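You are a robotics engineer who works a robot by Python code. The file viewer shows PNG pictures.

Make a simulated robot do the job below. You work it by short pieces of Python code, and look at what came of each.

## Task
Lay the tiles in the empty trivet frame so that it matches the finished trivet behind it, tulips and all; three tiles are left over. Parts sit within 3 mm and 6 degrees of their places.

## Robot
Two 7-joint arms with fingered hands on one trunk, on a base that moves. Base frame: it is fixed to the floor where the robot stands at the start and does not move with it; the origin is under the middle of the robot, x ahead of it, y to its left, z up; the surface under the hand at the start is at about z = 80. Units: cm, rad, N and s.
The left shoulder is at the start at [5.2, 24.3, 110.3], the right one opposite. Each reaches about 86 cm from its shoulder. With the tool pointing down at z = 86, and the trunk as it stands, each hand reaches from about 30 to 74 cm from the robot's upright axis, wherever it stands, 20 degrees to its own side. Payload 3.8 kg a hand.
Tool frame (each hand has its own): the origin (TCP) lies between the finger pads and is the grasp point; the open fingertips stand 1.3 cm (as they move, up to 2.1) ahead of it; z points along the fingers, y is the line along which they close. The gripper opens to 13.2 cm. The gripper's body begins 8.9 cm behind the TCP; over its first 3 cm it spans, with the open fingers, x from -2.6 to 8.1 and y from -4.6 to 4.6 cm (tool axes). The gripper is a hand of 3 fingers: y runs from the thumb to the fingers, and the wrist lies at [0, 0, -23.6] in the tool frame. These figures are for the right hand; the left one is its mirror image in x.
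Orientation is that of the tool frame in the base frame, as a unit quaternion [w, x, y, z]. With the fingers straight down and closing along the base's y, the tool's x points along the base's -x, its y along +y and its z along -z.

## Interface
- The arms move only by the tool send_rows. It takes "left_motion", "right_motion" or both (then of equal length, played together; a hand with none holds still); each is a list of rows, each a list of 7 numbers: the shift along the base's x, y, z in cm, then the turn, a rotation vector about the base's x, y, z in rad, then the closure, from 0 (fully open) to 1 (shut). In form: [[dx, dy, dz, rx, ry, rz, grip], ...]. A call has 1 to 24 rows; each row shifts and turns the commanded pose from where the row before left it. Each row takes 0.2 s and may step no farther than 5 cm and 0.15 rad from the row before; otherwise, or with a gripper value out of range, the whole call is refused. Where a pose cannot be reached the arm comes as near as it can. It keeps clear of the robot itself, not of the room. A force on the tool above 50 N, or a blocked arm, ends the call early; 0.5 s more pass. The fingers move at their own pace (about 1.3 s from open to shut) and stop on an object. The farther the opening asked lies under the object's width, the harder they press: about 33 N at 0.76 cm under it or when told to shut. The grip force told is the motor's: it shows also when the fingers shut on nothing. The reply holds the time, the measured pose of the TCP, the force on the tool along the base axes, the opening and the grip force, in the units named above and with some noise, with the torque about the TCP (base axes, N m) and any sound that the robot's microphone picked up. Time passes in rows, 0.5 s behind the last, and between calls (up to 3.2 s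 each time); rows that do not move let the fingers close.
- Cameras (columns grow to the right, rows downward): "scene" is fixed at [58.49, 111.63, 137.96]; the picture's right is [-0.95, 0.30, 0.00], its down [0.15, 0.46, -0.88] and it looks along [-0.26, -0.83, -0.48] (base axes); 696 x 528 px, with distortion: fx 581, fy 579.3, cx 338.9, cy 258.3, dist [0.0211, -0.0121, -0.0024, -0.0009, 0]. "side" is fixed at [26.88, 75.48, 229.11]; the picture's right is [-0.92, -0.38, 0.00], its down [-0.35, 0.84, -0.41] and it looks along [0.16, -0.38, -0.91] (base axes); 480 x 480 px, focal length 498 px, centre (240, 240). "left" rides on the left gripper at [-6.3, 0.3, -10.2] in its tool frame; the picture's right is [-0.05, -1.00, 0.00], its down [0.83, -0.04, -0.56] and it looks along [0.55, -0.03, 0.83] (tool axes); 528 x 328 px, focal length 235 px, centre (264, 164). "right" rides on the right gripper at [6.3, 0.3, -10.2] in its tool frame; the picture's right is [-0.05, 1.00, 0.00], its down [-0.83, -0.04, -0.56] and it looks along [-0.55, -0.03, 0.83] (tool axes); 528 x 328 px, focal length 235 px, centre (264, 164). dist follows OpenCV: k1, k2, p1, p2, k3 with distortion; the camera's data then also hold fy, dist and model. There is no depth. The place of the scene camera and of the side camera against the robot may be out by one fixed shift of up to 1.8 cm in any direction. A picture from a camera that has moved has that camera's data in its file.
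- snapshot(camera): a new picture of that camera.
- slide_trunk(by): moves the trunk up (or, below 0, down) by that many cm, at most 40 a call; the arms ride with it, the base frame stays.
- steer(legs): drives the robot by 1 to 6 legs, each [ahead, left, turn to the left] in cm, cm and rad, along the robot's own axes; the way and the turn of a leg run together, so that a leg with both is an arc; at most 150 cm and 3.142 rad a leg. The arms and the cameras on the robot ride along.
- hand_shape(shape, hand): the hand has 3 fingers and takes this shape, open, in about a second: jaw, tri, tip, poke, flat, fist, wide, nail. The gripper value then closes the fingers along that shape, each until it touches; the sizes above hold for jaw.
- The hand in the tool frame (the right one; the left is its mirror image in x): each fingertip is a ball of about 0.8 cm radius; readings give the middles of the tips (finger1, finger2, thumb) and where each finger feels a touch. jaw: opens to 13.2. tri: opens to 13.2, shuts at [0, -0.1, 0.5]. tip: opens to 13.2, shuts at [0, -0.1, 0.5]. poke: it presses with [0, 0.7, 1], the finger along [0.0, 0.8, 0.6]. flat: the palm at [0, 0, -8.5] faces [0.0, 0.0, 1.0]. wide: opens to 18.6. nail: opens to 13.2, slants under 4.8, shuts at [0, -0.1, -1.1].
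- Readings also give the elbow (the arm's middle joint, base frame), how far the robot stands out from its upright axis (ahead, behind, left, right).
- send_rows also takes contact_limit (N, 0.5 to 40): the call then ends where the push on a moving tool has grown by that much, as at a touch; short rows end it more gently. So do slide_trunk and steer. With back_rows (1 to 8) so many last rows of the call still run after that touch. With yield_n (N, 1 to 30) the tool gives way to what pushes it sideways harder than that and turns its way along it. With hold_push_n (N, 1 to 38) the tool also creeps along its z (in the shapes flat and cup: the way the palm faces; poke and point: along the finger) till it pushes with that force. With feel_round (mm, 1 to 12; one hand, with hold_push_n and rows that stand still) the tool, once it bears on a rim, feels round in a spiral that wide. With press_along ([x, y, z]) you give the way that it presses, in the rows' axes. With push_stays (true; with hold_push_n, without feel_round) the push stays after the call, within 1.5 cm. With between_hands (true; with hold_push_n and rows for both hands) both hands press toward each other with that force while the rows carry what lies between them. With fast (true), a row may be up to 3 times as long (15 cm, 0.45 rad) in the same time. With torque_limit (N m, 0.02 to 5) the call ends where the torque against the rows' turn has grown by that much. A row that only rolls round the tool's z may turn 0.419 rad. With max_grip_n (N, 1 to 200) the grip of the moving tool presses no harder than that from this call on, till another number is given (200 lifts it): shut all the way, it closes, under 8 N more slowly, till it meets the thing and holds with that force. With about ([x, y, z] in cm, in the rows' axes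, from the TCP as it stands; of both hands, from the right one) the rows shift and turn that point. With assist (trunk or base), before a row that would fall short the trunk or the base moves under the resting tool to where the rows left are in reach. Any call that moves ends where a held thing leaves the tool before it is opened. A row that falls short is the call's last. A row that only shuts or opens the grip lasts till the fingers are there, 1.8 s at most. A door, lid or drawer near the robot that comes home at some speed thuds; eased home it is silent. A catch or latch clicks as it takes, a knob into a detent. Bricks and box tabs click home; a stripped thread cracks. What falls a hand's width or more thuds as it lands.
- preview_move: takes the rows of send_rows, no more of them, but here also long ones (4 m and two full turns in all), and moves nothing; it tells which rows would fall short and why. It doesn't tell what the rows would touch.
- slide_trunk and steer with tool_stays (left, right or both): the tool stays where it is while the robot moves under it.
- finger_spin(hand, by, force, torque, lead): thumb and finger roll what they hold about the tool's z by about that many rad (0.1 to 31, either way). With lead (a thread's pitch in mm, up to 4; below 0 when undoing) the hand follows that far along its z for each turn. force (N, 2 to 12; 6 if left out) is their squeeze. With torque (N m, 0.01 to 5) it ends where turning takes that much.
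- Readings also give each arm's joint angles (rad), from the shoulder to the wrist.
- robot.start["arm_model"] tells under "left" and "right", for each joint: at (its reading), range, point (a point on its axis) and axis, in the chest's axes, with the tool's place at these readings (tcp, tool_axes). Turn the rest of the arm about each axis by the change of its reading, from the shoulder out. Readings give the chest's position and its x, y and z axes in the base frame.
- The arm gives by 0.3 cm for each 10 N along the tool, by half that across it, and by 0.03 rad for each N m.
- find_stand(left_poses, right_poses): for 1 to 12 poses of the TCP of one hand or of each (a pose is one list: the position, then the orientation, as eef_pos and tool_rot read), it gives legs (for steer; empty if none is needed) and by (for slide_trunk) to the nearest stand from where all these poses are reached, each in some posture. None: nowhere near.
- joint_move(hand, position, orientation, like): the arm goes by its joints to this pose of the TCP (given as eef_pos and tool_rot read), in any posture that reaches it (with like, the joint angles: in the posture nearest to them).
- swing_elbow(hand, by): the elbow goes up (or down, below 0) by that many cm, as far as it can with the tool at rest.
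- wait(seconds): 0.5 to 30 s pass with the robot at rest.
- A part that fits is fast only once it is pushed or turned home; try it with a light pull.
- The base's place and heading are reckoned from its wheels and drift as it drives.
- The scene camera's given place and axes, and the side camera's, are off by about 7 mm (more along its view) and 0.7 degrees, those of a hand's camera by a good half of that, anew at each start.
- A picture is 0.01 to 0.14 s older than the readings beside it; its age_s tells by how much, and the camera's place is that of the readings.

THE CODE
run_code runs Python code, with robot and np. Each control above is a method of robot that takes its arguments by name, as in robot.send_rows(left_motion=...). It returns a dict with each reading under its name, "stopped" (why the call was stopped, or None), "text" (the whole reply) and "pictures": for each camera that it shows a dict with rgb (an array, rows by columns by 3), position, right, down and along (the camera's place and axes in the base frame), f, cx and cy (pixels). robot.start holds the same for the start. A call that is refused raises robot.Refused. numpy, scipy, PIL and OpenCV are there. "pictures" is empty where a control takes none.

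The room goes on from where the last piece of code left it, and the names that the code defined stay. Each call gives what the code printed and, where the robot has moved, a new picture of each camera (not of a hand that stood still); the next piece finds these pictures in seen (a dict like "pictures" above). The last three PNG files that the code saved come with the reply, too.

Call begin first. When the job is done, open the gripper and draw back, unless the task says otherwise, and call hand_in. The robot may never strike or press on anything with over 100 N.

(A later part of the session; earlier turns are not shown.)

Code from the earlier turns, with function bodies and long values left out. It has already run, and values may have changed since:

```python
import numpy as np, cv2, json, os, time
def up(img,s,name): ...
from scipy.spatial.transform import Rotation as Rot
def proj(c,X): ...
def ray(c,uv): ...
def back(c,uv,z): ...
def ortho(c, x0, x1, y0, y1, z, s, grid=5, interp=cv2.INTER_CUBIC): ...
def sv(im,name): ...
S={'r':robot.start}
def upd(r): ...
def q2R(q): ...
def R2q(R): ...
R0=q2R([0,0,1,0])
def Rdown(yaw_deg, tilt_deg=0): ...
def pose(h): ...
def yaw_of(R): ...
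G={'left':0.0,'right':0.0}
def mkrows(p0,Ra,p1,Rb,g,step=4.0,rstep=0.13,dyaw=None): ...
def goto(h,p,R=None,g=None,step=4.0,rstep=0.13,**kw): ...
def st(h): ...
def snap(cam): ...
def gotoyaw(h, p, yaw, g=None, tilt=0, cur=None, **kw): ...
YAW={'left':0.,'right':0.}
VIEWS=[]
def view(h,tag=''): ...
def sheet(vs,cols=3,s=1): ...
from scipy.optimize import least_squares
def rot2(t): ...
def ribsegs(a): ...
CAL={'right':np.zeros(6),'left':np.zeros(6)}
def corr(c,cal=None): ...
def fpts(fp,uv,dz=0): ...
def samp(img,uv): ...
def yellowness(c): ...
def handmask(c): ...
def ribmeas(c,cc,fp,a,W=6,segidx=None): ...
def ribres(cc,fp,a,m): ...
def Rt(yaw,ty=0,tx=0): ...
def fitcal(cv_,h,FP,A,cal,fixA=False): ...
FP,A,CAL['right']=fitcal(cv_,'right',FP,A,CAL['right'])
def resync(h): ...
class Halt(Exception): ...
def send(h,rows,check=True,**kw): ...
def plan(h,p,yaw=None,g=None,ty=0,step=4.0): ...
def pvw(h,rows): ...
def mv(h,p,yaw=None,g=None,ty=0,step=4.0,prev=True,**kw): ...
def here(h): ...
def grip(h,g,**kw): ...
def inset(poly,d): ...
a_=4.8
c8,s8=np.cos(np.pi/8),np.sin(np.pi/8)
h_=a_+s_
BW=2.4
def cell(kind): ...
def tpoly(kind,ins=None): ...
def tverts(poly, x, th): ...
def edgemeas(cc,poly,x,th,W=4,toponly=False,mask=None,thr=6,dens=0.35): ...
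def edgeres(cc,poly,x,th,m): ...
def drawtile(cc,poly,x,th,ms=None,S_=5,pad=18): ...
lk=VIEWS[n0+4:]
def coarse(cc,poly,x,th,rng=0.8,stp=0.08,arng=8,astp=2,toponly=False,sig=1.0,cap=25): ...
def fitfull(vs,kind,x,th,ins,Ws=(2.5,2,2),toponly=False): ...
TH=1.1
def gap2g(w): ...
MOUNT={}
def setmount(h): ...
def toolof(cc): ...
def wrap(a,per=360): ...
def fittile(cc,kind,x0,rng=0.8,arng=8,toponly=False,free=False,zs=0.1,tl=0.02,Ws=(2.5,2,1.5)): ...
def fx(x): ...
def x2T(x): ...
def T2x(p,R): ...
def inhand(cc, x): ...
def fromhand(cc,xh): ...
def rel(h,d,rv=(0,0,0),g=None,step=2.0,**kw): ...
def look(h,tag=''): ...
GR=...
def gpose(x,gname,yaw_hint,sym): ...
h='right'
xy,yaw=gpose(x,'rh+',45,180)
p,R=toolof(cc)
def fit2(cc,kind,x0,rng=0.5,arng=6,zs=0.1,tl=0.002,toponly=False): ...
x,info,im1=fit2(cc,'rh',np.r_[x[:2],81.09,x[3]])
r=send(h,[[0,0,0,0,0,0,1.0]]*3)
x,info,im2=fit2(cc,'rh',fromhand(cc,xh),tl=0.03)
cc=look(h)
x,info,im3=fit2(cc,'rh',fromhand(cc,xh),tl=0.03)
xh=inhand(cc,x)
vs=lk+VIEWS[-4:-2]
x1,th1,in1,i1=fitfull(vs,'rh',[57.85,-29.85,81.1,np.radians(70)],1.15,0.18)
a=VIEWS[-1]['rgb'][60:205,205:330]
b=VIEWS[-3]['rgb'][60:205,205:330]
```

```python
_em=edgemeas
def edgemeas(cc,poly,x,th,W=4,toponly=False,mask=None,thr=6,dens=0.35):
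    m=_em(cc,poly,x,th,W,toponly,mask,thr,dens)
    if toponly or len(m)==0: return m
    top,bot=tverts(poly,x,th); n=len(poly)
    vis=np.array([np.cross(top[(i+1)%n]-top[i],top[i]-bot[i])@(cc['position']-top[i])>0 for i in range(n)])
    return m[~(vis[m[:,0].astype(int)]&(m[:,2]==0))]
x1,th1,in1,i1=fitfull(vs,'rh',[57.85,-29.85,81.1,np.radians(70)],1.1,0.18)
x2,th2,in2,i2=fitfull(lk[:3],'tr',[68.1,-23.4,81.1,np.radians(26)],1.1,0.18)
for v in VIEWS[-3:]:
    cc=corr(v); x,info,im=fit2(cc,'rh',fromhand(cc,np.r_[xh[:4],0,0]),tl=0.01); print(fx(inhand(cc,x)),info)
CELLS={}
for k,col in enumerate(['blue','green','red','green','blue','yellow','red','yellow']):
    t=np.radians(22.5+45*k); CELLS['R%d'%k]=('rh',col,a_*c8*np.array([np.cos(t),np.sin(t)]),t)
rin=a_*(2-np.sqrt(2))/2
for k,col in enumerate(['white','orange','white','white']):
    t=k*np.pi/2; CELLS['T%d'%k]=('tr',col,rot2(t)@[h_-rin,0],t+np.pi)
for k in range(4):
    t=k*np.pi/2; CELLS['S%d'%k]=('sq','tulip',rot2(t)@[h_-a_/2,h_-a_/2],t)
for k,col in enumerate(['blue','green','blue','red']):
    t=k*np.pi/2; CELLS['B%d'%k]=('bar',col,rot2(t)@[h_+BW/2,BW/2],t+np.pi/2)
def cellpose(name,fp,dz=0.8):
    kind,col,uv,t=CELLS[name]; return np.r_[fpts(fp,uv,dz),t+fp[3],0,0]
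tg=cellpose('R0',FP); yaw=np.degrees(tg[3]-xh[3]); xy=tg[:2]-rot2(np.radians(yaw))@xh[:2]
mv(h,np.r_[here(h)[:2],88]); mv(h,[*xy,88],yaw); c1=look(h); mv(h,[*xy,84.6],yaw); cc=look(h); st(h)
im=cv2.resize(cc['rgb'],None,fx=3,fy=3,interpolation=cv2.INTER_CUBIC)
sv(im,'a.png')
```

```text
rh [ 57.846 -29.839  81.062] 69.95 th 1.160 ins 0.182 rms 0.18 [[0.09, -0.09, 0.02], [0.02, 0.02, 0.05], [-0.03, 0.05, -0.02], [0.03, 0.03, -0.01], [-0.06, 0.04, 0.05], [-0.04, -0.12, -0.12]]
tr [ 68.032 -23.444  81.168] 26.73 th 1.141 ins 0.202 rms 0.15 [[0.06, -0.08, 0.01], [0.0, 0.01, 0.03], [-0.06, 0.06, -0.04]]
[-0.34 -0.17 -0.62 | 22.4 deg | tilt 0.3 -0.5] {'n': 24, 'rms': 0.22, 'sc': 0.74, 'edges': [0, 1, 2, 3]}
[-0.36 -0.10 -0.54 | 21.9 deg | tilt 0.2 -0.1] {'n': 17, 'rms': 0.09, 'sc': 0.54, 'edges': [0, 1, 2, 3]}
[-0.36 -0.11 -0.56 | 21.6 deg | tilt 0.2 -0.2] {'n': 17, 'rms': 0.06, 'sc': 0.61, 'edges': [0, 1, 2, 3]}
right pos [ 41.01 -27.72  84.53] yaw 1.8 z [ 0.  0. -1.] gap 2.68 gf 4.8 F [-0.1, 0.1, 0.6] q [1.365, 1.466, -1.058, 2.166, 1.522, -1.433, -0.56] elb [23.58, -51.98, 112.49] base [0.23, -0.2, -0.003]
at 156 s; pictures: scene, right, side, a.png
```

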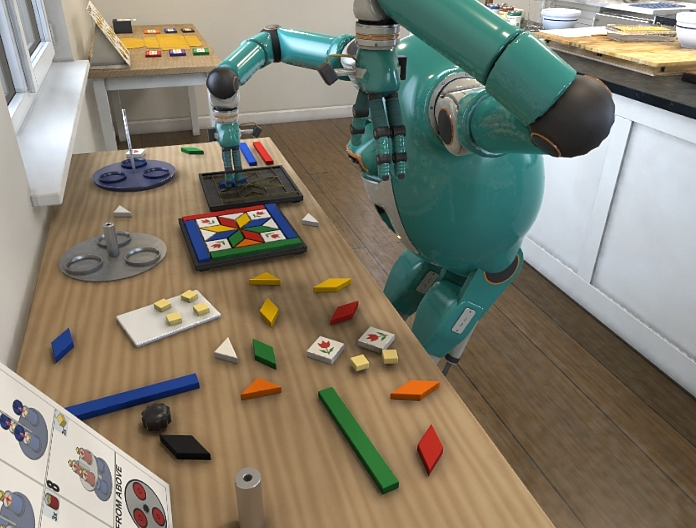

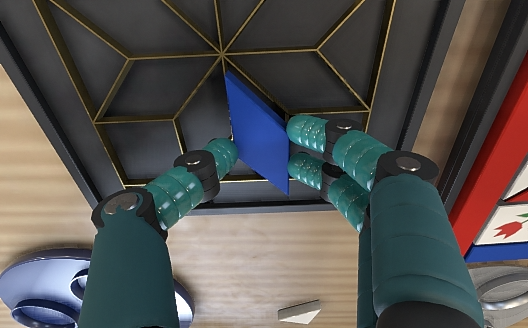

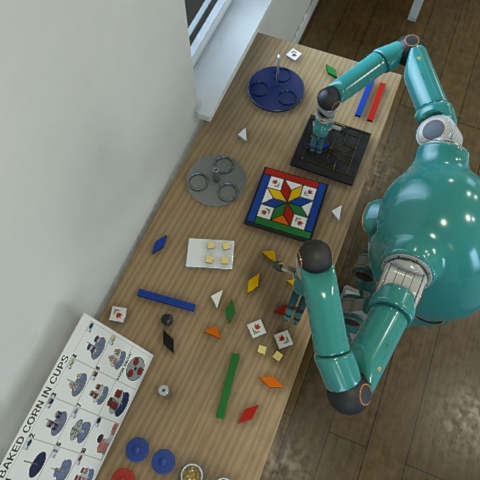

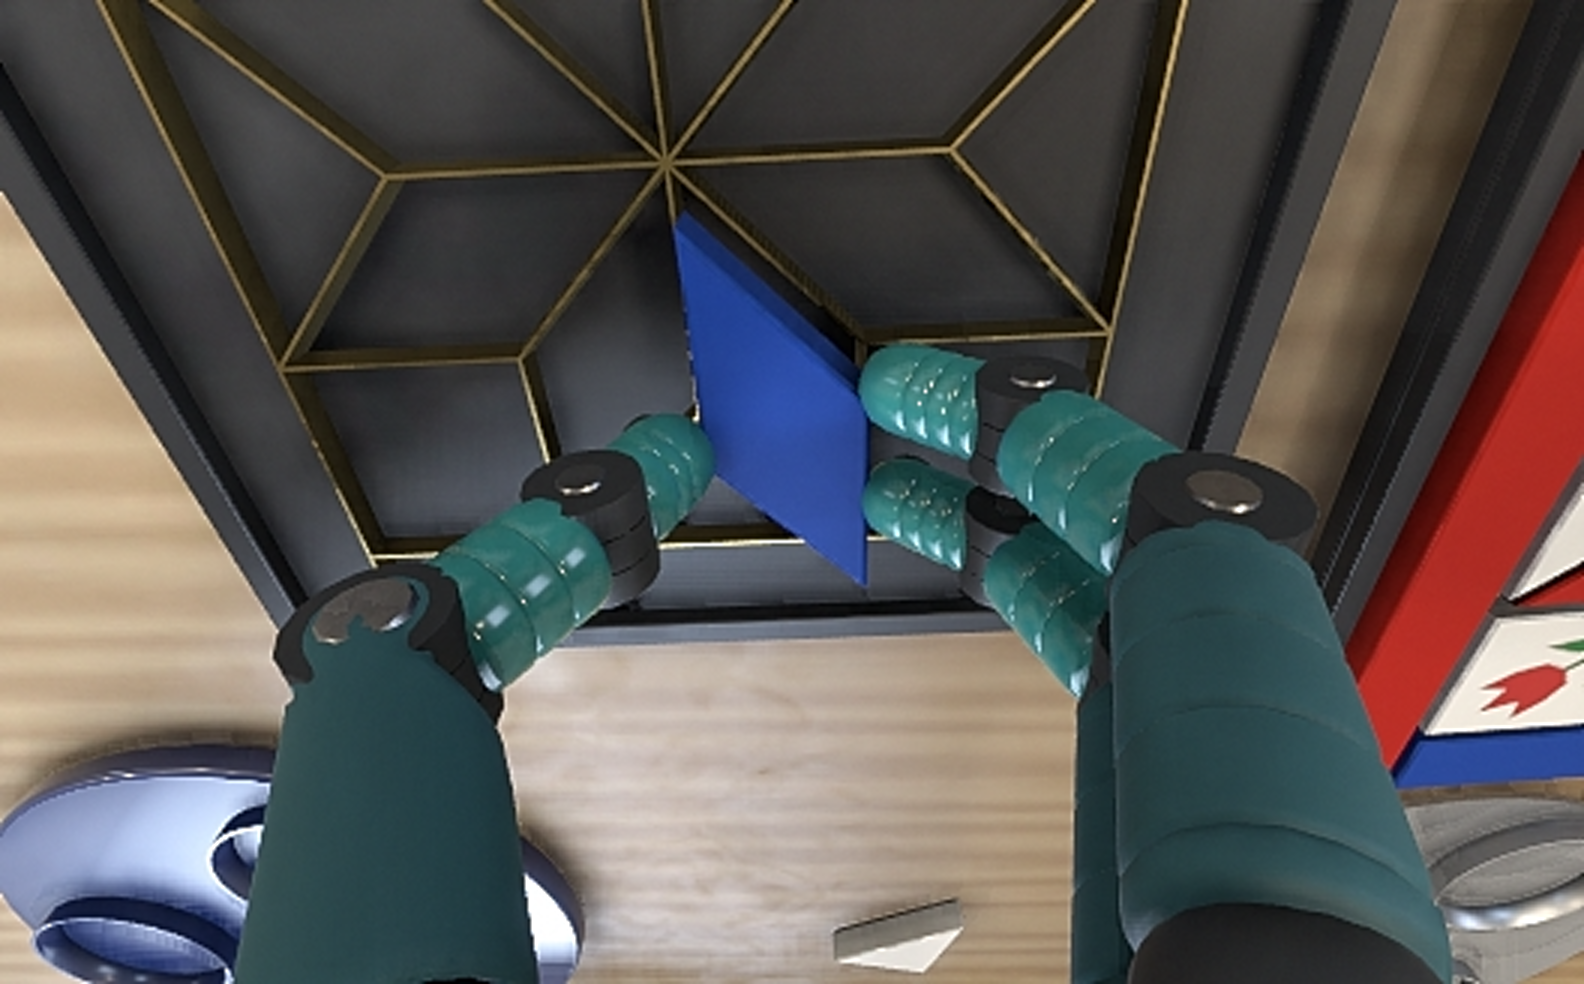

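```python
TH=1.15
def handmask(c,dil=4):
    f=c['rgb'].astype(float)
    m=((f[...,1]-f[...,0]>18)&(f[...,2]-f[...,0]>14)&(abs(f[...,1]-f[...,2])<0.35*f[...,1])).astype(np.uint8)
    m=cv2.morphologyEx(m,cv2.MORPH_OPEN,np.ones((3,3),np.uint8))
    return cv2.dilate(m,cv2.getStructuringElement(cv2.MORPH_ELLIPSE,(2*dil+1,2*dil+1)))
def handmask2(c):
    m=handmask(c,5); f=c['rgb'].astype(float)
    # knuckles: dark blobs between teal links
    cl=cv2.morphologyEx(m,cv2.MORPH_CLOSE,cv2.getStructuringElement(cv2.MORPH_ELLIPSE,(41,41)))
    return cv2.dilate(cl,cv2.getStructuringElement(cv2.MORPH_ELLIPSE,(13,13)))
GEO=dict(a=4.8,w=0.06,HO=11.3,zr=0.0,dzt=0.6)
PLACED={}   # name -> pose in frame coordinates (u,v,z,theta,tx,ty)
def fT(fp):
    fp=np.r_[fp,0,0][:6]; return x2T(fp)
def f2w(fp,X): p,R=fT(fp); return R.apply(X)+p
def xf2w(fp,x): p,R=fT(fp); tp,tR=x2T(x); return T2x(R.apply(tp)+p,R*tR)
def xw2f(fp,x): p,R=fT(fp); tp,tR=x2T(x); return T2x(R.inv().apply(tp-p),R.inv()*tR)
def occluded(cam,X,prisms,marg=0.08):
    occ=np.zeros(len(X),bool)
    for poly,x in prisms:
        tp,tR=x2T(x); c=tR.inv().apply(cam-tp); Y=tR.inv().apply(X-tp); d=c-Y
        lo=np.full(len(X),1e-3); hi=np.ones(len(X)); n=len(poly); pl=[((0,0,1),0.0),((0,0,-1),TH)]
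        for i in range(n):
            e=poly[(i+1)%n]-poly[i]; e=e/np.linalg.norm(e); nn=np.array([e[1],-e[0],0]); pl.append((nn,nn[:2]@poly[i]+marg))
        for nn,o in pl:
            nn=np.array(nn,float); den=d@nn; den=np.where(abs(den)<1e-9,1e-9,den); t=(o-Y@nn)/den
            hi=np.where(den>0,np.minimum(hi,t),hi); lo=np.where(den<0,np.maximum(lo,t),lo)
        occ|=lo<hi
    return occ
def featpts(F,geo):
    # rows: type(0 rib,1 rim,2 tile), px,py,pz, nx,ny  (n = outward normal of the edge)
    X=F[:,1:4].copy(); rb=F[:,0]==0; rm=F[:,0]==1
    X[rb,:2]=X[rb,:2]*geo['a']/4.8+F[rb,4:6]*geo['w']
    X[rm,:2]+=F[rm,4:6]*(geo['HO']-11.3); X[rm,2]=geo['zr']
    return X
def framefeats(cam,placed,held):
    F=[]
    for p,q in ribsegs(4.8):
        e=(q-p)/np.linalg.norm(q-p); n=np.array([e[1],-e[0]]); sd=n@(cam[:2]-p)
        for sg in (1,-1):
            if sg*sd<0.5:
                for t in (0.25,0.42,0.58,0.75): F.append([0,*(p+(q-p)*t),0,*(sg*n)])
    for k in range(4):
        R=rot2(k*np.pi/2); n=R[:,0]
        if n@cam[:2]<11.3:
            for v in np.arange(-10.5,10.6,1.0): F.append([1,*(R@[11.3,v]),0,*n])
    F=np.array(F); pr=[(tpoly(CELLS[k][0]),x) for k,x in placed.items()]
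    F=F[~occluded(cam,featpts(F,GEO),pr+held,0.1)]
    T=[]
    for k,x in placed.items():
        poly=tpoly(CELLS[k][0]); top,_=tverts(poly,x,TH); n=len(poly)
        for i in range(n):
            e=top[(i+1)%n]-top[i]; L=np.linalg.norm(e); nn=np.array([e[1],-e[0]])/L
            if nn@(cam[:2]-top[i][:2])<0.3 and L>3:
                for t in np.linspace(.2,.8,4 if L<8 else 10): T.append([2,*(top[i]+t*e),*nn])
    if T:
        T=np.array(T); T=T[~occluded(cam,T[:,1:4],held,0.25)]; F=np.r_[F,T]
    return F
def featmeas(cc,fp,F,W,geo,hm):
    img=cc['rgb'].astype(float); X=featpts(F,geo); E=np.c_[-F[:,5],F[:,4],0*F[:,0]]
    dt=np.linspace(-.3,.3,5)
    U=proj(cc,f2w(fp,(X[:,None]+dt[None,:,None]*E[:,None]).reshape(-1,3))).reshape(-1,5,2)
    Un=proj(cc,f2w(fp,X+0.1*np.c_[F[:,4:6],0*F[:,0]]))
    d=U[:,-1]-U[:,0]; d/=np.linalg.norm(d,axis=1,keepdims=True)+1e-9; nv=np.c_[-d[:,1],d[:,0]]; nv*=np.sign(((Un-U[:,2])*nv).sum(1))[:,None]
    ok=(U[...,0].min(1)>W+2)&(U[...,0].max(1)<526-W)&(U[...,1].min(1)>W+2)&(U[...,1].max(1)<326-W)
    ok[ok]&=hm[U[ok,2,1].astype(int),U[ok,2,0].astype(int)]==0
    ts=np.linspace(-W-1.5,W+1.5,int(8*(W+1.5)+1)); tg=ts[2:-2]; out=[]; idx=np.where(ok)[0]
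    if len(idx)==0: return np.zeros((0,10))
    pts=U[idx][:,:,None,:]+ts[None,None,:,None]*nv[idx][:,None,None,:]
    PR=np.stack([samp(img[...,ch],pts).mean(1) for ch in range(3)],-1)
    for i,pr in zip(idx,PR):
        g=pr[4:]-pr[:-4]
        if F[i,0]==0: gr=-(g[:,0]*0.7+g[:,1]*0.3)
        elif F[i,0]==1: gr=g[:,0]
        else: gr=-g.max(1) if False else -g[np.arange(len(g)),np.abs(g).argmax(1)]
        m=(gr*(abs(tg)<=W)).argmax()
        if gr[m]<12 or m==0 or m==len(gr)-1 or gr[m]<gr[m-1] or gr[m]<gr[m+1]: continue
        if F[i,0]==0:
            ins=pr[max(m+2-4,0)]
            if not(ins[0]>ins[2]+8 and ins[1]>0.6*ins[0]): continue
        w=np.clip(gr-0.5*gr[m],0,None)*(abs(tg-tg[m])<=1.3); o=(w*tg).sum()/w.sum()
        out.append([*F[i],*(U[i,2]+o*nv[i]),*nv[i]])
    return np.array(out).reshape(-1,10)
def featres(cc,fp,M,geo): return ((proj(cc,f2w(fp,featpts(M[:,:6],geo)))-M[:,6:8])*M[:,8:10]).sum(1)
def locframe(cc,fp0,heldw=None,placed=None,Ws=(5,3,1.5),zs=0.12,xys=0.5,draw=False):
    placed=PLACED if placed is None else placed
    fp0=np.r_[fp0,0,0][:6].copy(); fp0[4:]=0; fp=fp0.copy(); hm=handmask2(cc)
    for W in Ws:
        p,R=fT(fp); cam=R.inv().apply(cc['position']-p)
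        F=framefeats(cam,placed,[(tpoly(k),xw2f(fp,x)) for k,x in (heldw or [])])
        M=featmeas(cc,fp,F,W,GEO,hm); sg=np.where(M[:,0]==2,0.6,0.3)
        s=least_squares(lambda q:np.r_[featres(cc,q,M,GEO)/sg,(q[:2]-fp0[:2])/xys,(q[2]-fp0[2])/zs,(q[3]-fp0[3])/0.03,q[4:]/0.002],fp,loss='soft_l1',f_scale=1.0); fp=s.x
    e=featres(cc,fp,M,GEO); sd=np.sqrt(np.diag(np.linalg.inv(s.jac.T@s.jac)))
    info=dict(n=[int((M[:,0]==k).sum()) for k in range(3)],mad=round(float(np.median(abs(e))),2),sd=np.round(sd[:3],3).tolist())
    if draw:
        im=cv2.resize(cc['rgb'],None,fx=3,fy=3,interpolation=cv2.INTER_CUBIC)
        for u,ee in zip(proj(cc,f2w(fp,featpts(M[:,:6],GEO))),e): cv2.circle(im,(int(u[0]*3),int(u[1]*3)),2,(0,255,0) if abs(ee)<0.6 else (255,0,0),-1)
        return fp,info,im
    return fp,info
cv_=[v for v in VIEWS if v['tag'] in('cal','model')]+VIEWS[-2:]
fp=np.r_[FP[:2],82.0,FP[3],0,0]; cal=CAL['right'].copy(); n=len(cv_); dd=np.zeros((n,6)); geo=dict(GEO); geo['HO']=11.4
for W in (4,2.5,1.5):
    Ms=[]
    for i,c in enumerate(cv_):
        cc=corr(c,cal+dd[i]); p,R=fT(fp)
        held=[(tpoly('rh'),xw2f(fp,fromhand(cc,xh)))] if i>=n-2 else []
        Ms.append(featmeas(cc,fp,framefeats(R.inv().apply(cc['position']-p),{},held),W,geo,handmask2(c)))
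    def f(x):
        g=dict(a=x[4],w=x[5],HO=x[6],zr=x[7]); out=[]
        for i,(c,M) in enumerate(zip(cv_,Ms)):
            d=x[14+6*i:20+6*i]; out+=[featres(corr(c,x[8:14]+d),x[:4],M,g)/0.3,d[:3]/0.06,d[3:]/0.001]
        return np.concatenate(out+[x[8:11]/0.4,x[11:14]/0.007])
    s=least_squares(f,np.r_[fp[:4],geo['a'],geo['w'],geo['HO'],geo['zr'],cal,dd.ravel()],loss='soft_l1',f_scale=2)
    fp=np.r_[s.x[:4],0,0]; geo.update(a=s.x[4],w=s.x[5],HO=s.x[6],zr=s.x[7]); cal=s.x[8:14]; dd=s.x[14:].reshape(n,6)
    print(np.round(s.x[:14],4),np.median(abs(s.fun))*0.3)
print(np.round(np.sqrt(np.diag(np.linalg.inv(s.jac.T@s.jac)))[:14],4)); print(CAL['right'],dd.std(0))
```

```text
[ 3.64830e+01 -2.97206e+01  8.19721e+01  1.45000e-02  4.81250e+00
  7.00000e-02  1.15171e+01 -1.23200e-01 -1.03700e-01 -7.97000e-02
 -4.13900e-01 -7.30000e-03  2.80000e-03  1.03000e-02] 0.09667980286739479
[ 3.64741e+01 -2.97191e+01  8.19670e+01  1.35000e-02  4.81300e+00
  7.02000e-02  1.15093e+01 -9.58000e-02 -9.98000e-02 -5.79000e-02
 -4.07400e-01 -6.30000e-03  2.30000e-03  1.13000e-02] 0.08838525302601954
[ 3.64739e+01 -2.97198e+01  8.19677e+01  1.36000e-02  4.81320e+00
  7.04000e-02  1.15094e+01 -9.45000e-02 -1.01000e-01 -5.78000e-02
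 -4.09200e-01 -6.30000e-03  2.40000e-03  1.12000e-02] 0.08837204765718516
[0.0177 0.0167 0.0896 0.0015 0.0083 0.001  0.0203 0.0066 0.0205 0.0524
 0.0862 0.0004 0.0008 0.0012]
[-0.08049353 -0.07411526 -0.45609008 -0.00781518  0.00194023  0.01009608] [0.05457488 0.0512784  0.05802068 0.00090371 0.00086211 0.00078316]
at 156 s; pictures: none, as the robot has not moved
```

```python
CAL['right']=cal.copy(); GEO.update(geo); FP=fp.copy(); setmount('right')
DZT=0.74
def cellpose(name,fp,dz=None):
    kind,col,uv,t=CELLS[name]; return xf2w(fp,np.r_[uv*GEO['a']/4.8,DZT if dz is None else dz,t,0,0])
SYM={'rh':180,'sq':360,'tr':360,'bar':180}
def measure(h,name,xh,draw=False,fp0=None,Ws=(5,3,1.5)):
    kind=CELLS[name][0]; cc=look(h)
    x,info,im=fittile(cc,kind,fromhand(cc,xh),0.15,2,False,True,0.05,0.012)
    out=locframe(cc,FP if fp0 is None else fp0,[(kind,x)],draw=draw,Ws=Ws); fp=out[0]
    xf=xw2f(fp,x); tf=xw2f(fp,cellpose(name,fp))
    xb=xf.copy(); xb[:3]=xf[:3]-x2T(xf)[1].apply([0,0,TH])   # underside
    e=np.r_[xb[:2]-tf[:2],xb[2],wrap(np.degrees(xf[3]-tf[3]),SYM[kind])]
    print(name,'err u,v %.3f %.3f  bottom over ribs %.2f  ang %.2f | inhand'%tuple(e),fx(inhand(cc,x)),info['n'],info['rms'],'| frame',np.round(fp[:3],2),out[1])
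    return dict(cc=cc,x=x,fp=fp,e=e,xh=inhand(cc,x),im=im,im2=out[2] if draw else None)
def correct(h,m,zb=None,**kw):
    e=m['e']; p,R=toolof(m['cc']); d=np.r_[-rot2(m['fp'][3])@e[:2],0 if zb is None else zb-e[2]]; a=-np.radians(e[3])
    arm=p[:2]-m['x'][:2]; d[:2]+=rot2(a)@arm-arm
    return rel(h,d,(0,0,a),step=0.6,**kw)
xh=np.array([-0.36,-0.11,-0.56,np.radians(21.6),0,0])
m=measure(h,'R0',xh,True); xh=m['xh']; sv(m['im2'],'a.png')
correct(h,m,0.8); m=measure(h,'R0',xh); st(h)
correct(h,m,0.5); m=measure(h,'R0',xh); st(h)
correct(h,m,0.3); m=measure(h,'R0',xh); st(h)
```

```text
right [  6.57286385   0.27134665 -10.47869221] [0.08826649 0.10222771 0.09221448] 41
R0 err u,v 0.154 0.080  bottom over ribs 0.85  ang -0.54 | inhand [-0.35 -0.15 -0.57 | 21.0 deg | tilt 0.2 -0.1] 18 0.25 | frame [ 36.48 -29.68  82.03] {'n': [62, 27, 0], 'mad': 0.23, 'sd': [0.004, 0.006, 0.01]}
R0 err u,v 0.065 0.075  bottom over ribs 0.82  ang 0.03 | inhand [-0.31 -0.07 -0.59 | 21.1 deg | tilt 0.3 -0.1] 18 0.28 | frame [ 36.46 -29.73  82.01] {'n': [62, 27, 0], 'mad': 0.23, 'sd': [0.005, 0.006, 0.009]}
right pos [ 40.86 -27.81  84.66] yaw 2.2 z [ 0.  0. -1.] gap 2.6 gf 4.8 F [0.1, -0.3, 0.3] q [1.363, 1.47, -1.058, 2.171, 1.524, -1.431, -0.569] elb [23.47, -51.81, 112.45] base [0.23, -0.2, -0.003]
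R0 err u,v 0.015 -0.106  bottom over ribs 0.50  ang 0.10 | inhand [-0.30 -0.06 -0.60 | 21.2 deg | tilt 0.4 -0.0] 17 0.29 | frame [ 36.5  -29.64  81.99] {'n': [63, 28, 0], 'mad': 0.22, 'sd': [0.004, 0.006, 0.009]}
right pos [ 40.76 -27.93  84.18] yaw 2.2 z [ 0.  0. -1.] gap 2.6 gf 5.0 F [0.4, 0.5, -0.2] q [1.354, 1.473, -1.061, 2.171, 1.517, -1.422, -0.572] elb [22.85, -51.85, 112.47] base [0.23, -0.2, -0.003]
R0 err u,v -0.105 0.044  bottom over ribs 0.36  ang -0.19 | inhand [-0.35 -0.09 -0.58 | 20.9 deg | tilt 0.5 -0.3] 19 0.55 | frame [ 36.45 -29.68  81.98] {'n': [64, 29, 0], 'mad': 0.26, 'sd': [0.004, 0.005, 0.009]}
right pos [ 40.85 -27.88  84.08] yaw 2.2 z [ 0.  0. -1.] gap 2.6 gf 5.1 F [0.3, 0.3, -1.2] q [1.381, 1.477, -1.094, 2.175, 1.517, -1.408, -0.565] elb [23.21, -51.79, 112.77] base [0.23, -0.2, -0.003]
at 159 s; pictures: scene, right, side, a.png
```

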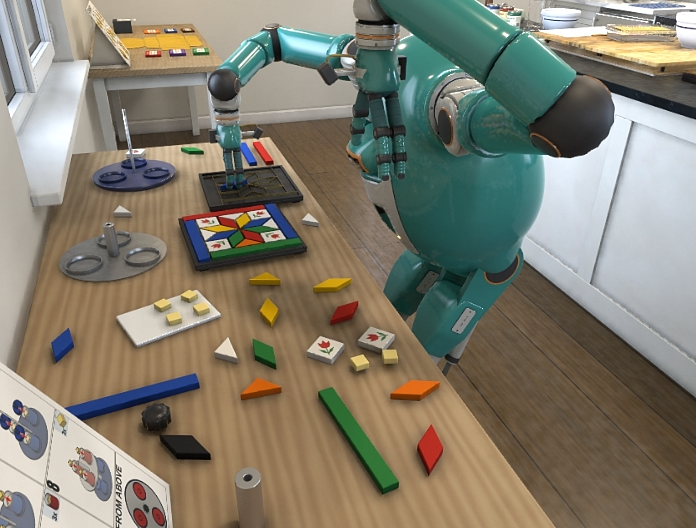

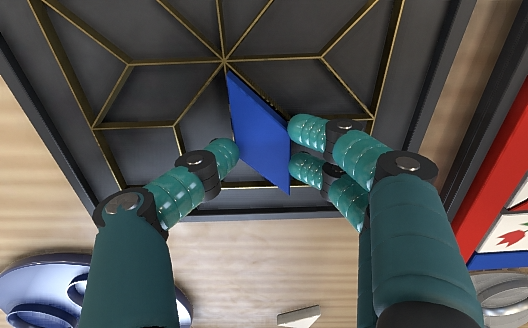

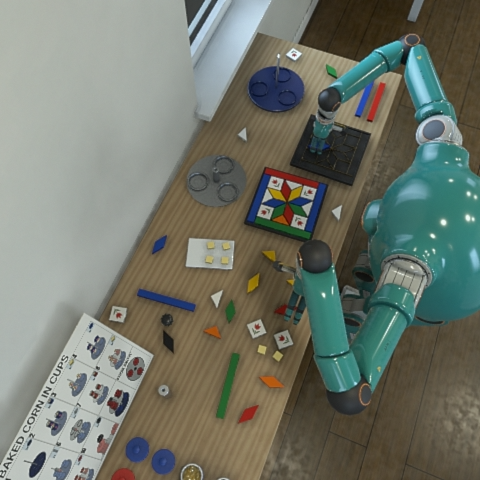

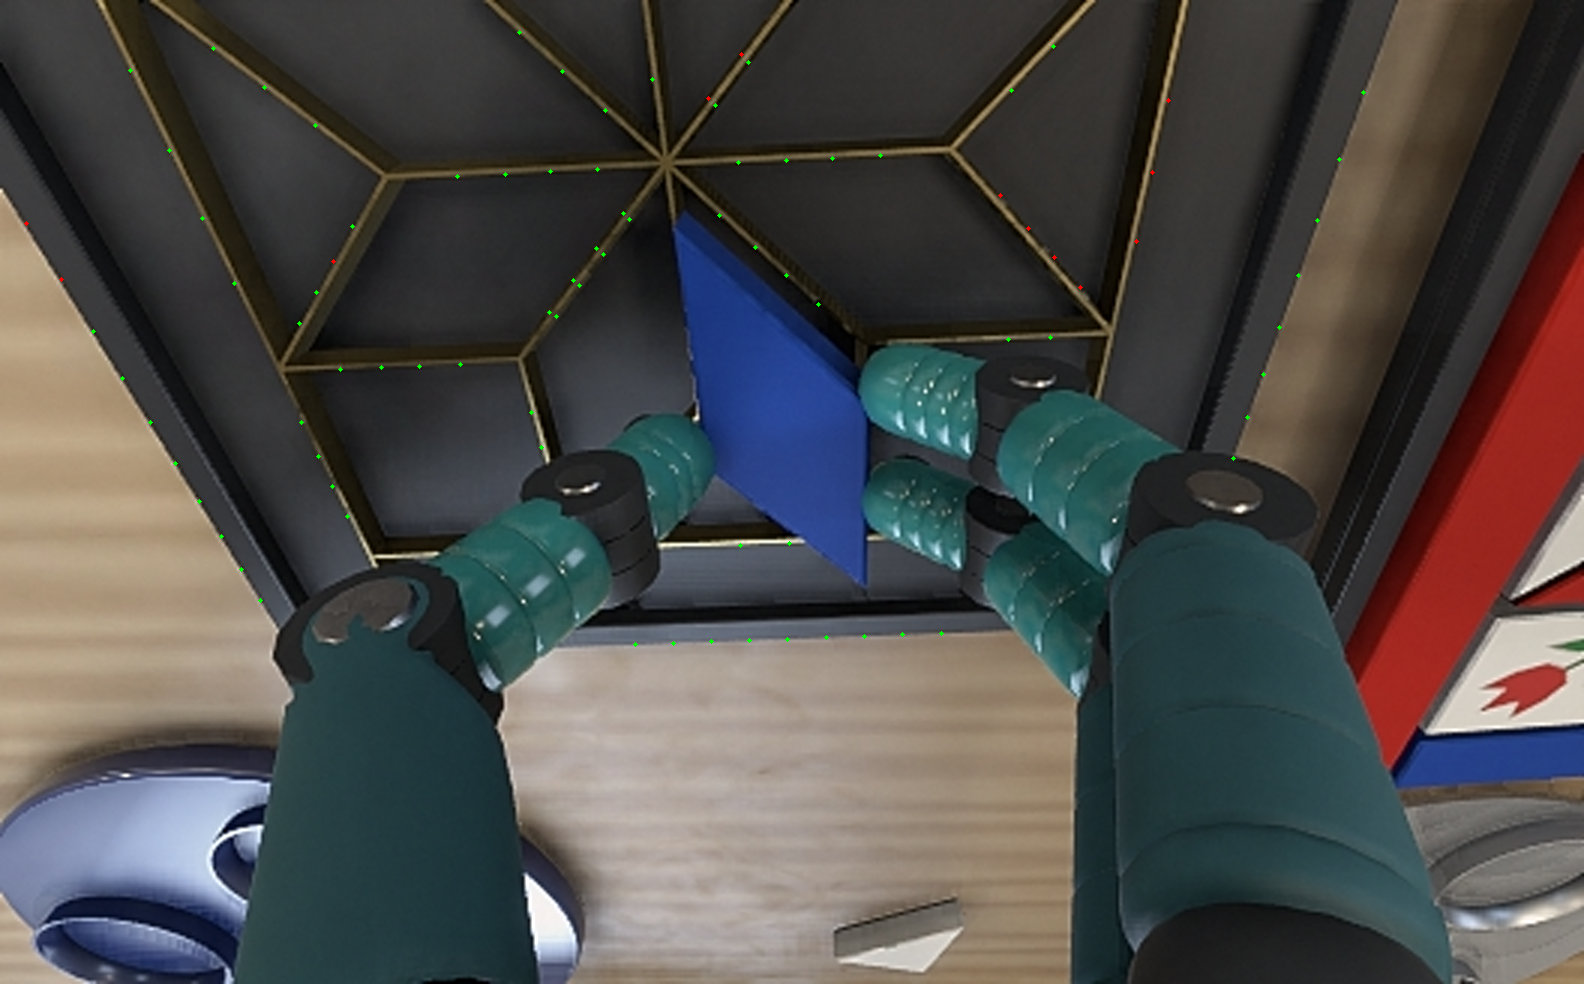

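```python
def toolinf(m): p,R=toolof(m['cc']); P,F=fT(m['fp']); return F.inv().apply(p-P)
ims=[m['im']]
last=toolinf(m)
for d in [(0,0,0),(0,0,0),(0.03,0,0),(0.03,0,0),(0.05,0,0),(0,-0.05,0),(0,0,0.05),(0,0,-0.05),(0,0.1,0),(0,-0.1,0)]:
    rel(h,d); m=measure(h,'R0',xh); t=toolinf(m); print('    cmd',d,'got',np.round(t-last,3),pose(h)[0],S['r']['right_finger_gap']); last=t; ims.append(m['im'])
sv(sheet(ims[:8],4,0.75),'a.png')
```

```text
R0 err u,v -0.094 0.053  bottom over ribs 0.35  ang -0.16 | inhand [-0.34 -0.08 -0.58 | 20.9 deg | tilt 0.7 -0.3] 19 0.53 | frame [ 36.45 -29.68  81.98] {'n': [64, 29, 0], 'mad': 0.21, 'sd': [0.004, 0.005, 0.009]}
    cmd (0, 0, 0) got [-0.     0.001 -0.003] [ 40.84 -27.89  84.08] 2.6
R0 err u,v -0.105 0.043  bottom over ribs 0.36  ang -0.18 | inhand [-0.35 -0.09 -0.57 | 20.9 deg | tilt 0.5 -0.3] 19 0.55 | frame [ 36.45 -29.68  81.98] {'n': [64, 29, 0], 'mad': 0.25, 'sd': [0.004, 0.005, 0.009]}
    cmd (0, 0, 0) got [ 0.    -0.002  0.003] [ 40.85 -27.89  84.08] 2.6
R0 err u,v -0.105 0.044  bottom over ribs 0.36  ang -0.16 | inhand [-0.35 -0.09 -0.58 | 20.9 deg | tilt 0.6 -0.3] 19 0.55 | frame [ 36.45 -29.68  81.98] {'n': [64, 29, 0], 'mad': 0.24, 'sd': [0.004, 0.005, 0.009]}
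    cmd (0.03, 0, 0) got [-0.001 -0.    -0.001] [ 40.84 -27.89  84.08] 2.6
R0 err u,v -0.095 0.051  bottom over ribs 0.35  ang -0.15 | inhand [-0.34 -0.08 -0.58 | 20.9 deg | tilt 0.7 -0.2] 19 0.55 | frame [ 36.45 -29.68  81.98] {'n': [64, 29, 0], 'mad': 0.24, 'sd': [0.004, 0.005, 0.009]}
    cmd (0.03, 0, 0) got [-0. -0.  0.] [ 40.84 -27.88  84.08] 2.6
R0 err u,v -0.093 0.053  bottom over ribs 0.35  ang -0.16 | inhand [-0.34 -0.08 -0.58 | 20.9 deg | tilt 0.7 -0.3] 19 0.54 | frame [ 36.45 -29.68  81.98] {'n': [64, 29, 0], 'mad': 0.23, 'sd': [0.004, 0.005, 0.009]}
    cmd (0.05, 0, 0) got [ 0.002  0.002 -0.001] [ 40.85 -27.89  84.08] 2.6
R0 err u,v 0.026 0.017  bottom over ribs 0.33  ang 0.10 | inhand [-0.32 -0.08 -0.59 | 21.2 deg | tilt 0.3 -0.2] 18 0.18 | frame [ 36.47 -29.66  82.11] {'n': [62, 29, 0], 'mad': 0.2, 'sd': [0.004, 0.006, 0.009]}
    cmd (0, -0.05, 0) got [ 0.102 -0.033 -0.014] [ 40.86 -27.79  84.04] 2.6
R0 err u,v 0.017 -0.054  bottom over ribs 0.42  ang 0.17 | inhand [-0.29 -0.06 -0.59 | 21.3 deg | tilt 0.6 -0.1] 18 0.28 | frame [ 36.42 -29.58  81.92] {'n': [62, 28, 0], 'mad': 0.26, 'sd': [0.005, 0.006, 0.009]}
    cmd (0, 0, 0.05) got [-0.037 -0.102  0.092] [ 40.84 -28.01  84.08] 2.6
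R0 err u,v 0.007 -0.073  bottom over ribs 0.43  ang 0.44 | inhand [-0.31 -0.07 -0.58 | 21.5 deg | tilt 0.5 -0.1] 17 0.26 | frame [ 36.41 -29.58  81.93] {'n': [62, 28, 0], 'mad': 0.25, 'sd': [0.005, 0.006, 0.009]}
    cmd (0, 0, -0.05) got [ 0.003  0.001 -0.001] [ 40.84 -28.01  84.08] 2.61
R0 err u,v 0.039 0.015  bottom over ribs 0.30  ang 0.41 | inhand [-0.31 -0.09 -0.59 | 21.5 deg | tilt 0.6 -0.2] 18 0.28 | frame [ 36.28 -29.8   81.93] {'n': [62, 29, 0], 'mad': 0.23, 'sd': [0.005, 0.006, 0.009]}
    cmd (0, 0.1, 0) got [ 0.032  0.101 -0.118] [ 41.02 -27.84  84.07] 2.61
R0 err u,v 0.038 0.010  bottom over ribs 0.30  ang 0.41 | inhand [-0.31 -0.09 -0.60 | 21.5 deg | tilt 0.6 -0.2] 18 0.34 | frame [ 36.29 -29.8   81.92] {'n': [62, 29, 0], 'mad': 0.24, 'sd': [0.005, 0.006, 0.009]}
    cmd (0, -0.1, 0) got [-0.001 -0.002  0.005] [ 41.02 -27.85  84.08] 2.61
at 168 s; pictures: scene, side, a.png
```

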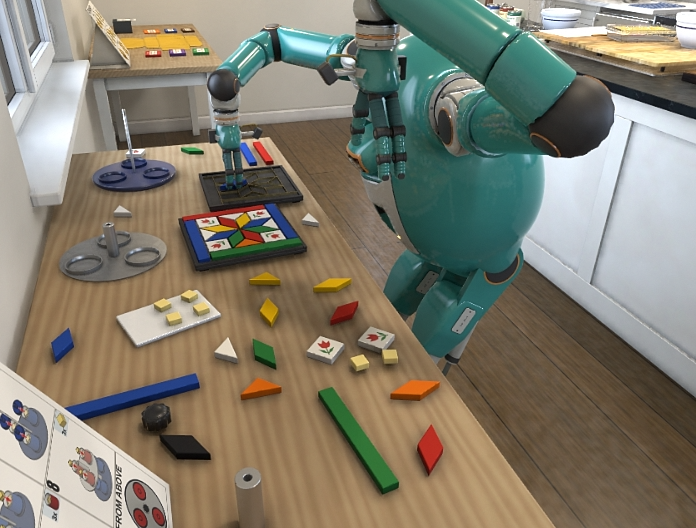

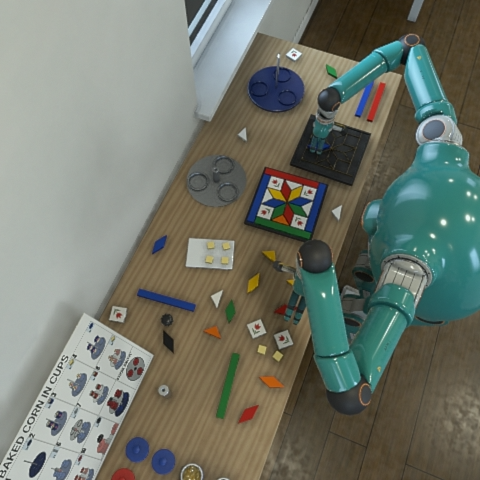

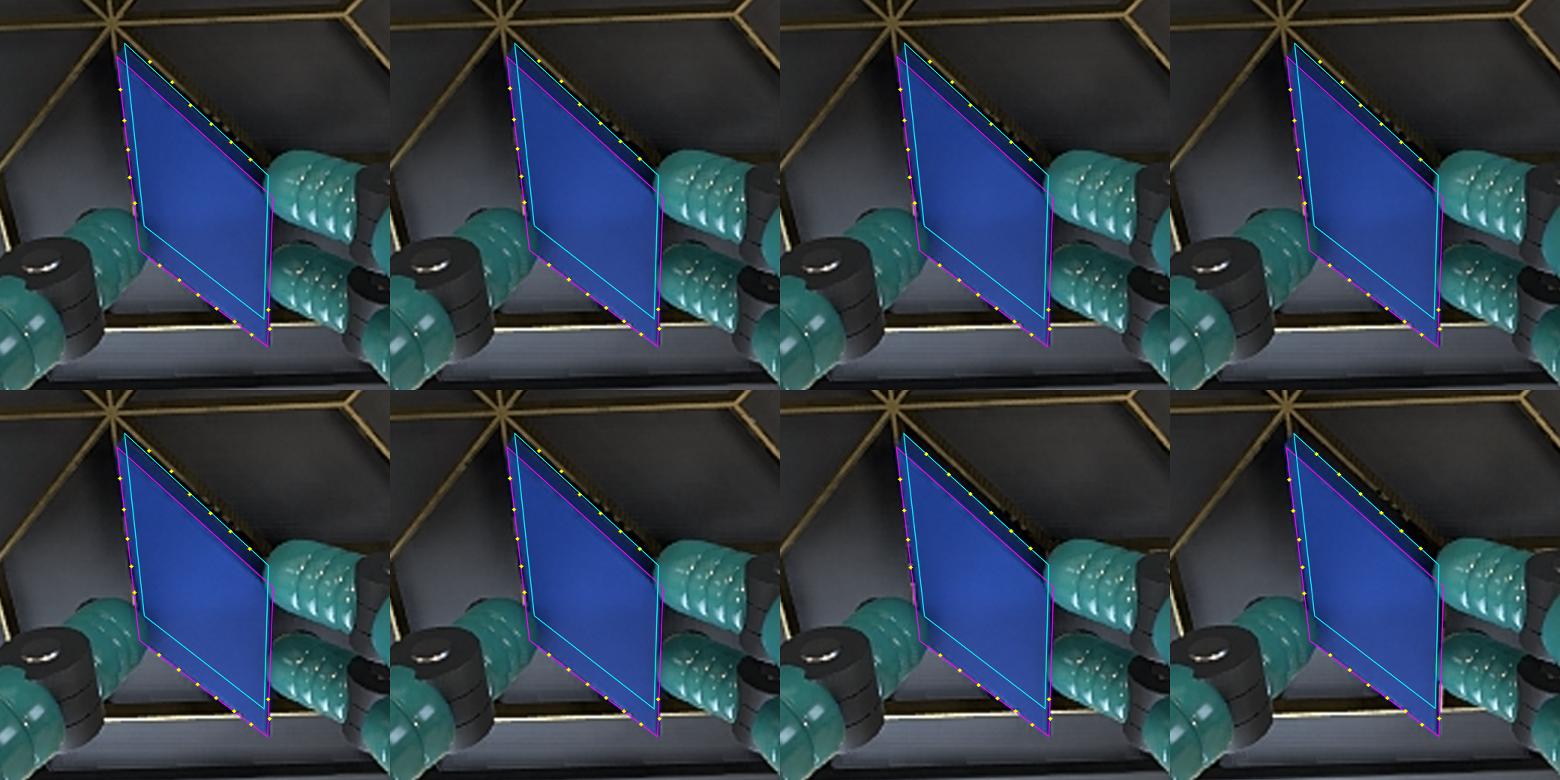

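```python
def edgemeas(cc,poly,x,th,W=4,toponly=False,mask=None,thr=8,dens=0.25):
    img=cc['rgb'].astype(float); top,bot=tverts(poly,x,th); n=len(poly); out=[]
    if '_hm' not in cc: cc['_hm']=handmask(cc,3)
    hm=cc['_hm']; ts=np.linspace(-W-1.5,W+1.5,int(8*(W+1.5)+1)); tg=ts[2:-2]; H_,W_=hm.shape; cen=proj(cc,top.mean(0))
    for i in range(n):
        j=(i+1)%n; e=top[j]-top[i]; vis=np.cross(e,top[i]-bot[i])@(cc['position']-top[i])>0
        L=np.linalg.norm(e); k=int(np.clip(L/dens/2,3,20))
        for t in np.linspace(0.12,0.88,k):
            dt=np.linspace(-1,1,5)*0.3/k
            ut=proj(cc,top[i]+np.outer(t+dt,e)); ub=proj(cc,bot[i]+np.outer(t+dt,e))
            d=ut[-1]-ut[0]; d/=np.linalg.norm(d); nv=np.array([-d[1],d[0]]); nv*=np.sign((ut[2]-cen)@nv)
            sep=abs((ub[2]-ut[2])@nv); l=1 if (vis and not toponly) else 0
            uv=ub if l else ut
            if uv[:,0].min()<W+2 or uv[:,0].max()>W_-2-W or uv[:,1].min()<W+2 or uv[:,1].max()>H_-2-W: continue
            if hm[int(uv[2,1]),int(uv[2,0])]: continue
            pts=uv[:,None,:]+ts[None,:,None]*nv
            pr=np.stack([samp(img[...,ch],pts).mean(0) for ch in range(3)],1)
            gr=np.linalg.norm(pr[4:]-pr[:-4],axis=1)
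            lo=-W if not(l and sep>3) else -min(W,sep/2)
            pk=[q for q in range(1,len(gr)-1) if lo<=tg[q]<=W and gr[q]>=gr[q-1] and gr[q]>gr[q+1] and gr[q]>thr]
            if not pk: continue
            gm=max(gr[q] for q in pk); pk=[q for q in pk if gr[q]>min(0.4*gm,30)]
            m=pk[0] if not(l and sep<=3) else min(pk,key=lambda q:abs(tg[q]))
            a,b=m,m
            while a>0 and gr[a-1]<=gr[a] and m-a<5: a-=1
            while b<len(gr)-1 and gr[b+1]<=gr[b] and b-m<5: b+=1
            w=np.clip(gr[a:b+1]-0.6*gr[m],0,None); o=(w*tg[a:b+1]).sum()/w.sum()
            if vis and toponly: o+=0.04*cc['f']/np.linalg.norm(top[i]-cc['position'])
            out.append((i,t,l,*(uv[2]+o*nv),*nv))
    return np.array(out).reshape(-1,7)
for v in VIEWS[-17:]:
    cc=corr(v); x,info,im=fittile(cc,'rh',fromhand(cc,xh),0,0,False,True,0.05,0.012); x2,info2,im=fittile(cc,'rh',fromhand(cc,xh),0,0,True,True,0.05,0.012); print(fx(inhand(cc,x)),info['n'],info['rms'],fx(inhand(cc,x2)),info2['rms'])
m=measure(h,'R0',xh)
r=grip(h,gap2g(3.03+0.7)); print(r['right_finger_gap'],[l for l in r['text'].split('\n') if 'sound' in l or 'stop' in l]); 
cc=look(h); up(cc['rgb'],3,'a.png')
rel(h,[0,0,3],step=1)
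cc=look(h); fp,info=locframe(cc,FP,[('rh',cellpose('R0',FP))]); x,inf,im=fittile(cc,'rh',cellpose('R0',fp),0.3,4,True,True,0.3,0.1)
print(fx(xw2f(fp,x)),fx(xw2f(fp,cellpose('R0',fp))),inf,info); sv(im,'b.png')
```

```text
[-0.30 -0.16 -0.70 | 21.4 deg | tilt 0.4 -0.2] 25 0.21 [-0.22 -0.17 -0.80 | 21.5 deg | tilt 1.0 0.1] 0.25
[-0.31 -0.16 -0.66 | 20.7 deg | tilt 0.1 0.3] 25 0.45 [-0.31 -0.16 -0.66 | 20.7 deg | tilt -0.5 -0.0] 0.48
[-0.32 -0.16 -0.64 | 20.7 deg | tilt 0.3 0.1] 25 0.26 [-0.35 -0.16 -0.62 | 20.7 deg | tilt -0.2 -0.3] 0.28
[-0.32 -0.16 -0.66 | 20.8 deg | tilt 0.3 0.2] 25 0.35 [-0.34 -0.16 -0.64 | 20.7 deg | tilt -0.2 -0.2] 0.39
[-0.29 -0.10 -0.66 | 20.8 deg | tilt 0.2 0.2] 25 0.36 [-0.37 -0.10 -0.61 | 20.6 deg | tilt -0.3 -0.4] 0.42
[-0.30 -0.10 -0.66 | 20.7 deg | tilt 0.1 0.2] 25 0.37 [-0.37 -0.09 -0.62 | 20.6 deg | tilt -0.4 -0.5] 0.55
[-0.29 -0.10 -0.68 | 20.9 deg | tilt 0.7 -0.3] 25 0.35 [-0.38 -0.10 -0.60 | 20.8 deg | tilt 0.2 -0.8] 0.47
[-0.28 -0.09 -0.69 | 20.9 deg | tilt 0.7 -0.3] 25 0.36 [-0.38 -0.10 -0.60 | 20.8 deg | tilt 0.2 -0.8] 0.47
[-0.30 -0.10 -0.66 | 21.0 deg | tilt 0.6 -0.2] 25 0.37 [-0.39 -0.10 -0.58 | 20.7 deg | tilt -0.0 -0.8] 0.33
[-0.30 -0.10 -0.66 | 21.0 deg | tilt 0.6 -0.2] 25 0.37 [-0.38 -0.10 -0.60 | 20.8 deg | tilt 0.3 -0.9] 0.47
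[-0.30 -0.10 -0.67 | 21.0 deg | tilt 0.8 -0.3] 25 0.4 [-0.39 -0.10 -0.59 | 20.8 deg | tilt 0.2 -0.8] 0.35
[-0.31 -0.10 -0.64 | 20.9 deg | tilt 0.5 -0.1] 25 0.3 [-0.39 -0.10 -0.58 | 20.7 deg | tilt -0.2 -0.8] 0.25
[-0.30 -0.10 -0.65 | 20.8 deg | tilt 0.2 0.2] 25 0.3 [-0.38 -0.09 -0.59 | 20.6 deg | tilt -0.7 -0.6] 0.35
[-0.28 -0.10 -0.69 | 20.8 deg | tilt 0.3 0.1] 25 0.5 [-0.36 -0.10 -0.64 | 20.6 deg | tilt -0.0 -0.4] 0.54
[-0.29 -0.12 -0.69 | 20.9 deg | tilt 0.2 0.2] 25 0.5 [-0.35 -0.12 -0.65 | 20.7 deg | tilt -0.1 -0.2] 0.57
[-0.29 -0.12 -0.68 | 21.1 deg | tilt 0.4 0.0] 25 0.52 [-0.35 -0.12 -0.64 | 21.0 deg | tilt -0.0 -0.5] 0.58
[-0.29 -0.12 -0.71 | 21.1 deg | tilt 0.5 -0.0] 25 0.54 [-0.35 -0.12 -0.65 | 21.0 deg | tilt -0.1 -0.5] 0.58
R0 err u,v 0.057 -0.028  bottom over ribs 0.19  ang -0.01 | inhand [-0.29 -0.12 -0.71 | 21.1 deg | tilt 0.4 -0.0] 25 0.54 | frame [ 36.29 -29.79  81.92] {'n': [61, 29, 0], 'mad': 0.23, 'sd': [0.005, 0.006, 0.009]}
3.6 []
[4.21 1.71 0.41 | 21.1 deg | tilt -4.0 -2.4] [4.11 1.70 0.74 | 22.5 deg | tilt 0.0 0.0] {'n': 32, 'rms': 0.32, 'sc': 0.82, 'edges': [0, 1, 2, 3]} {'n': [66, 28, 0], 'mad': 0.2, 'sd': [0.005, 0.006, 0.011]}
at 171 s; pictures: scene, right, side, a.png, b.png
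```

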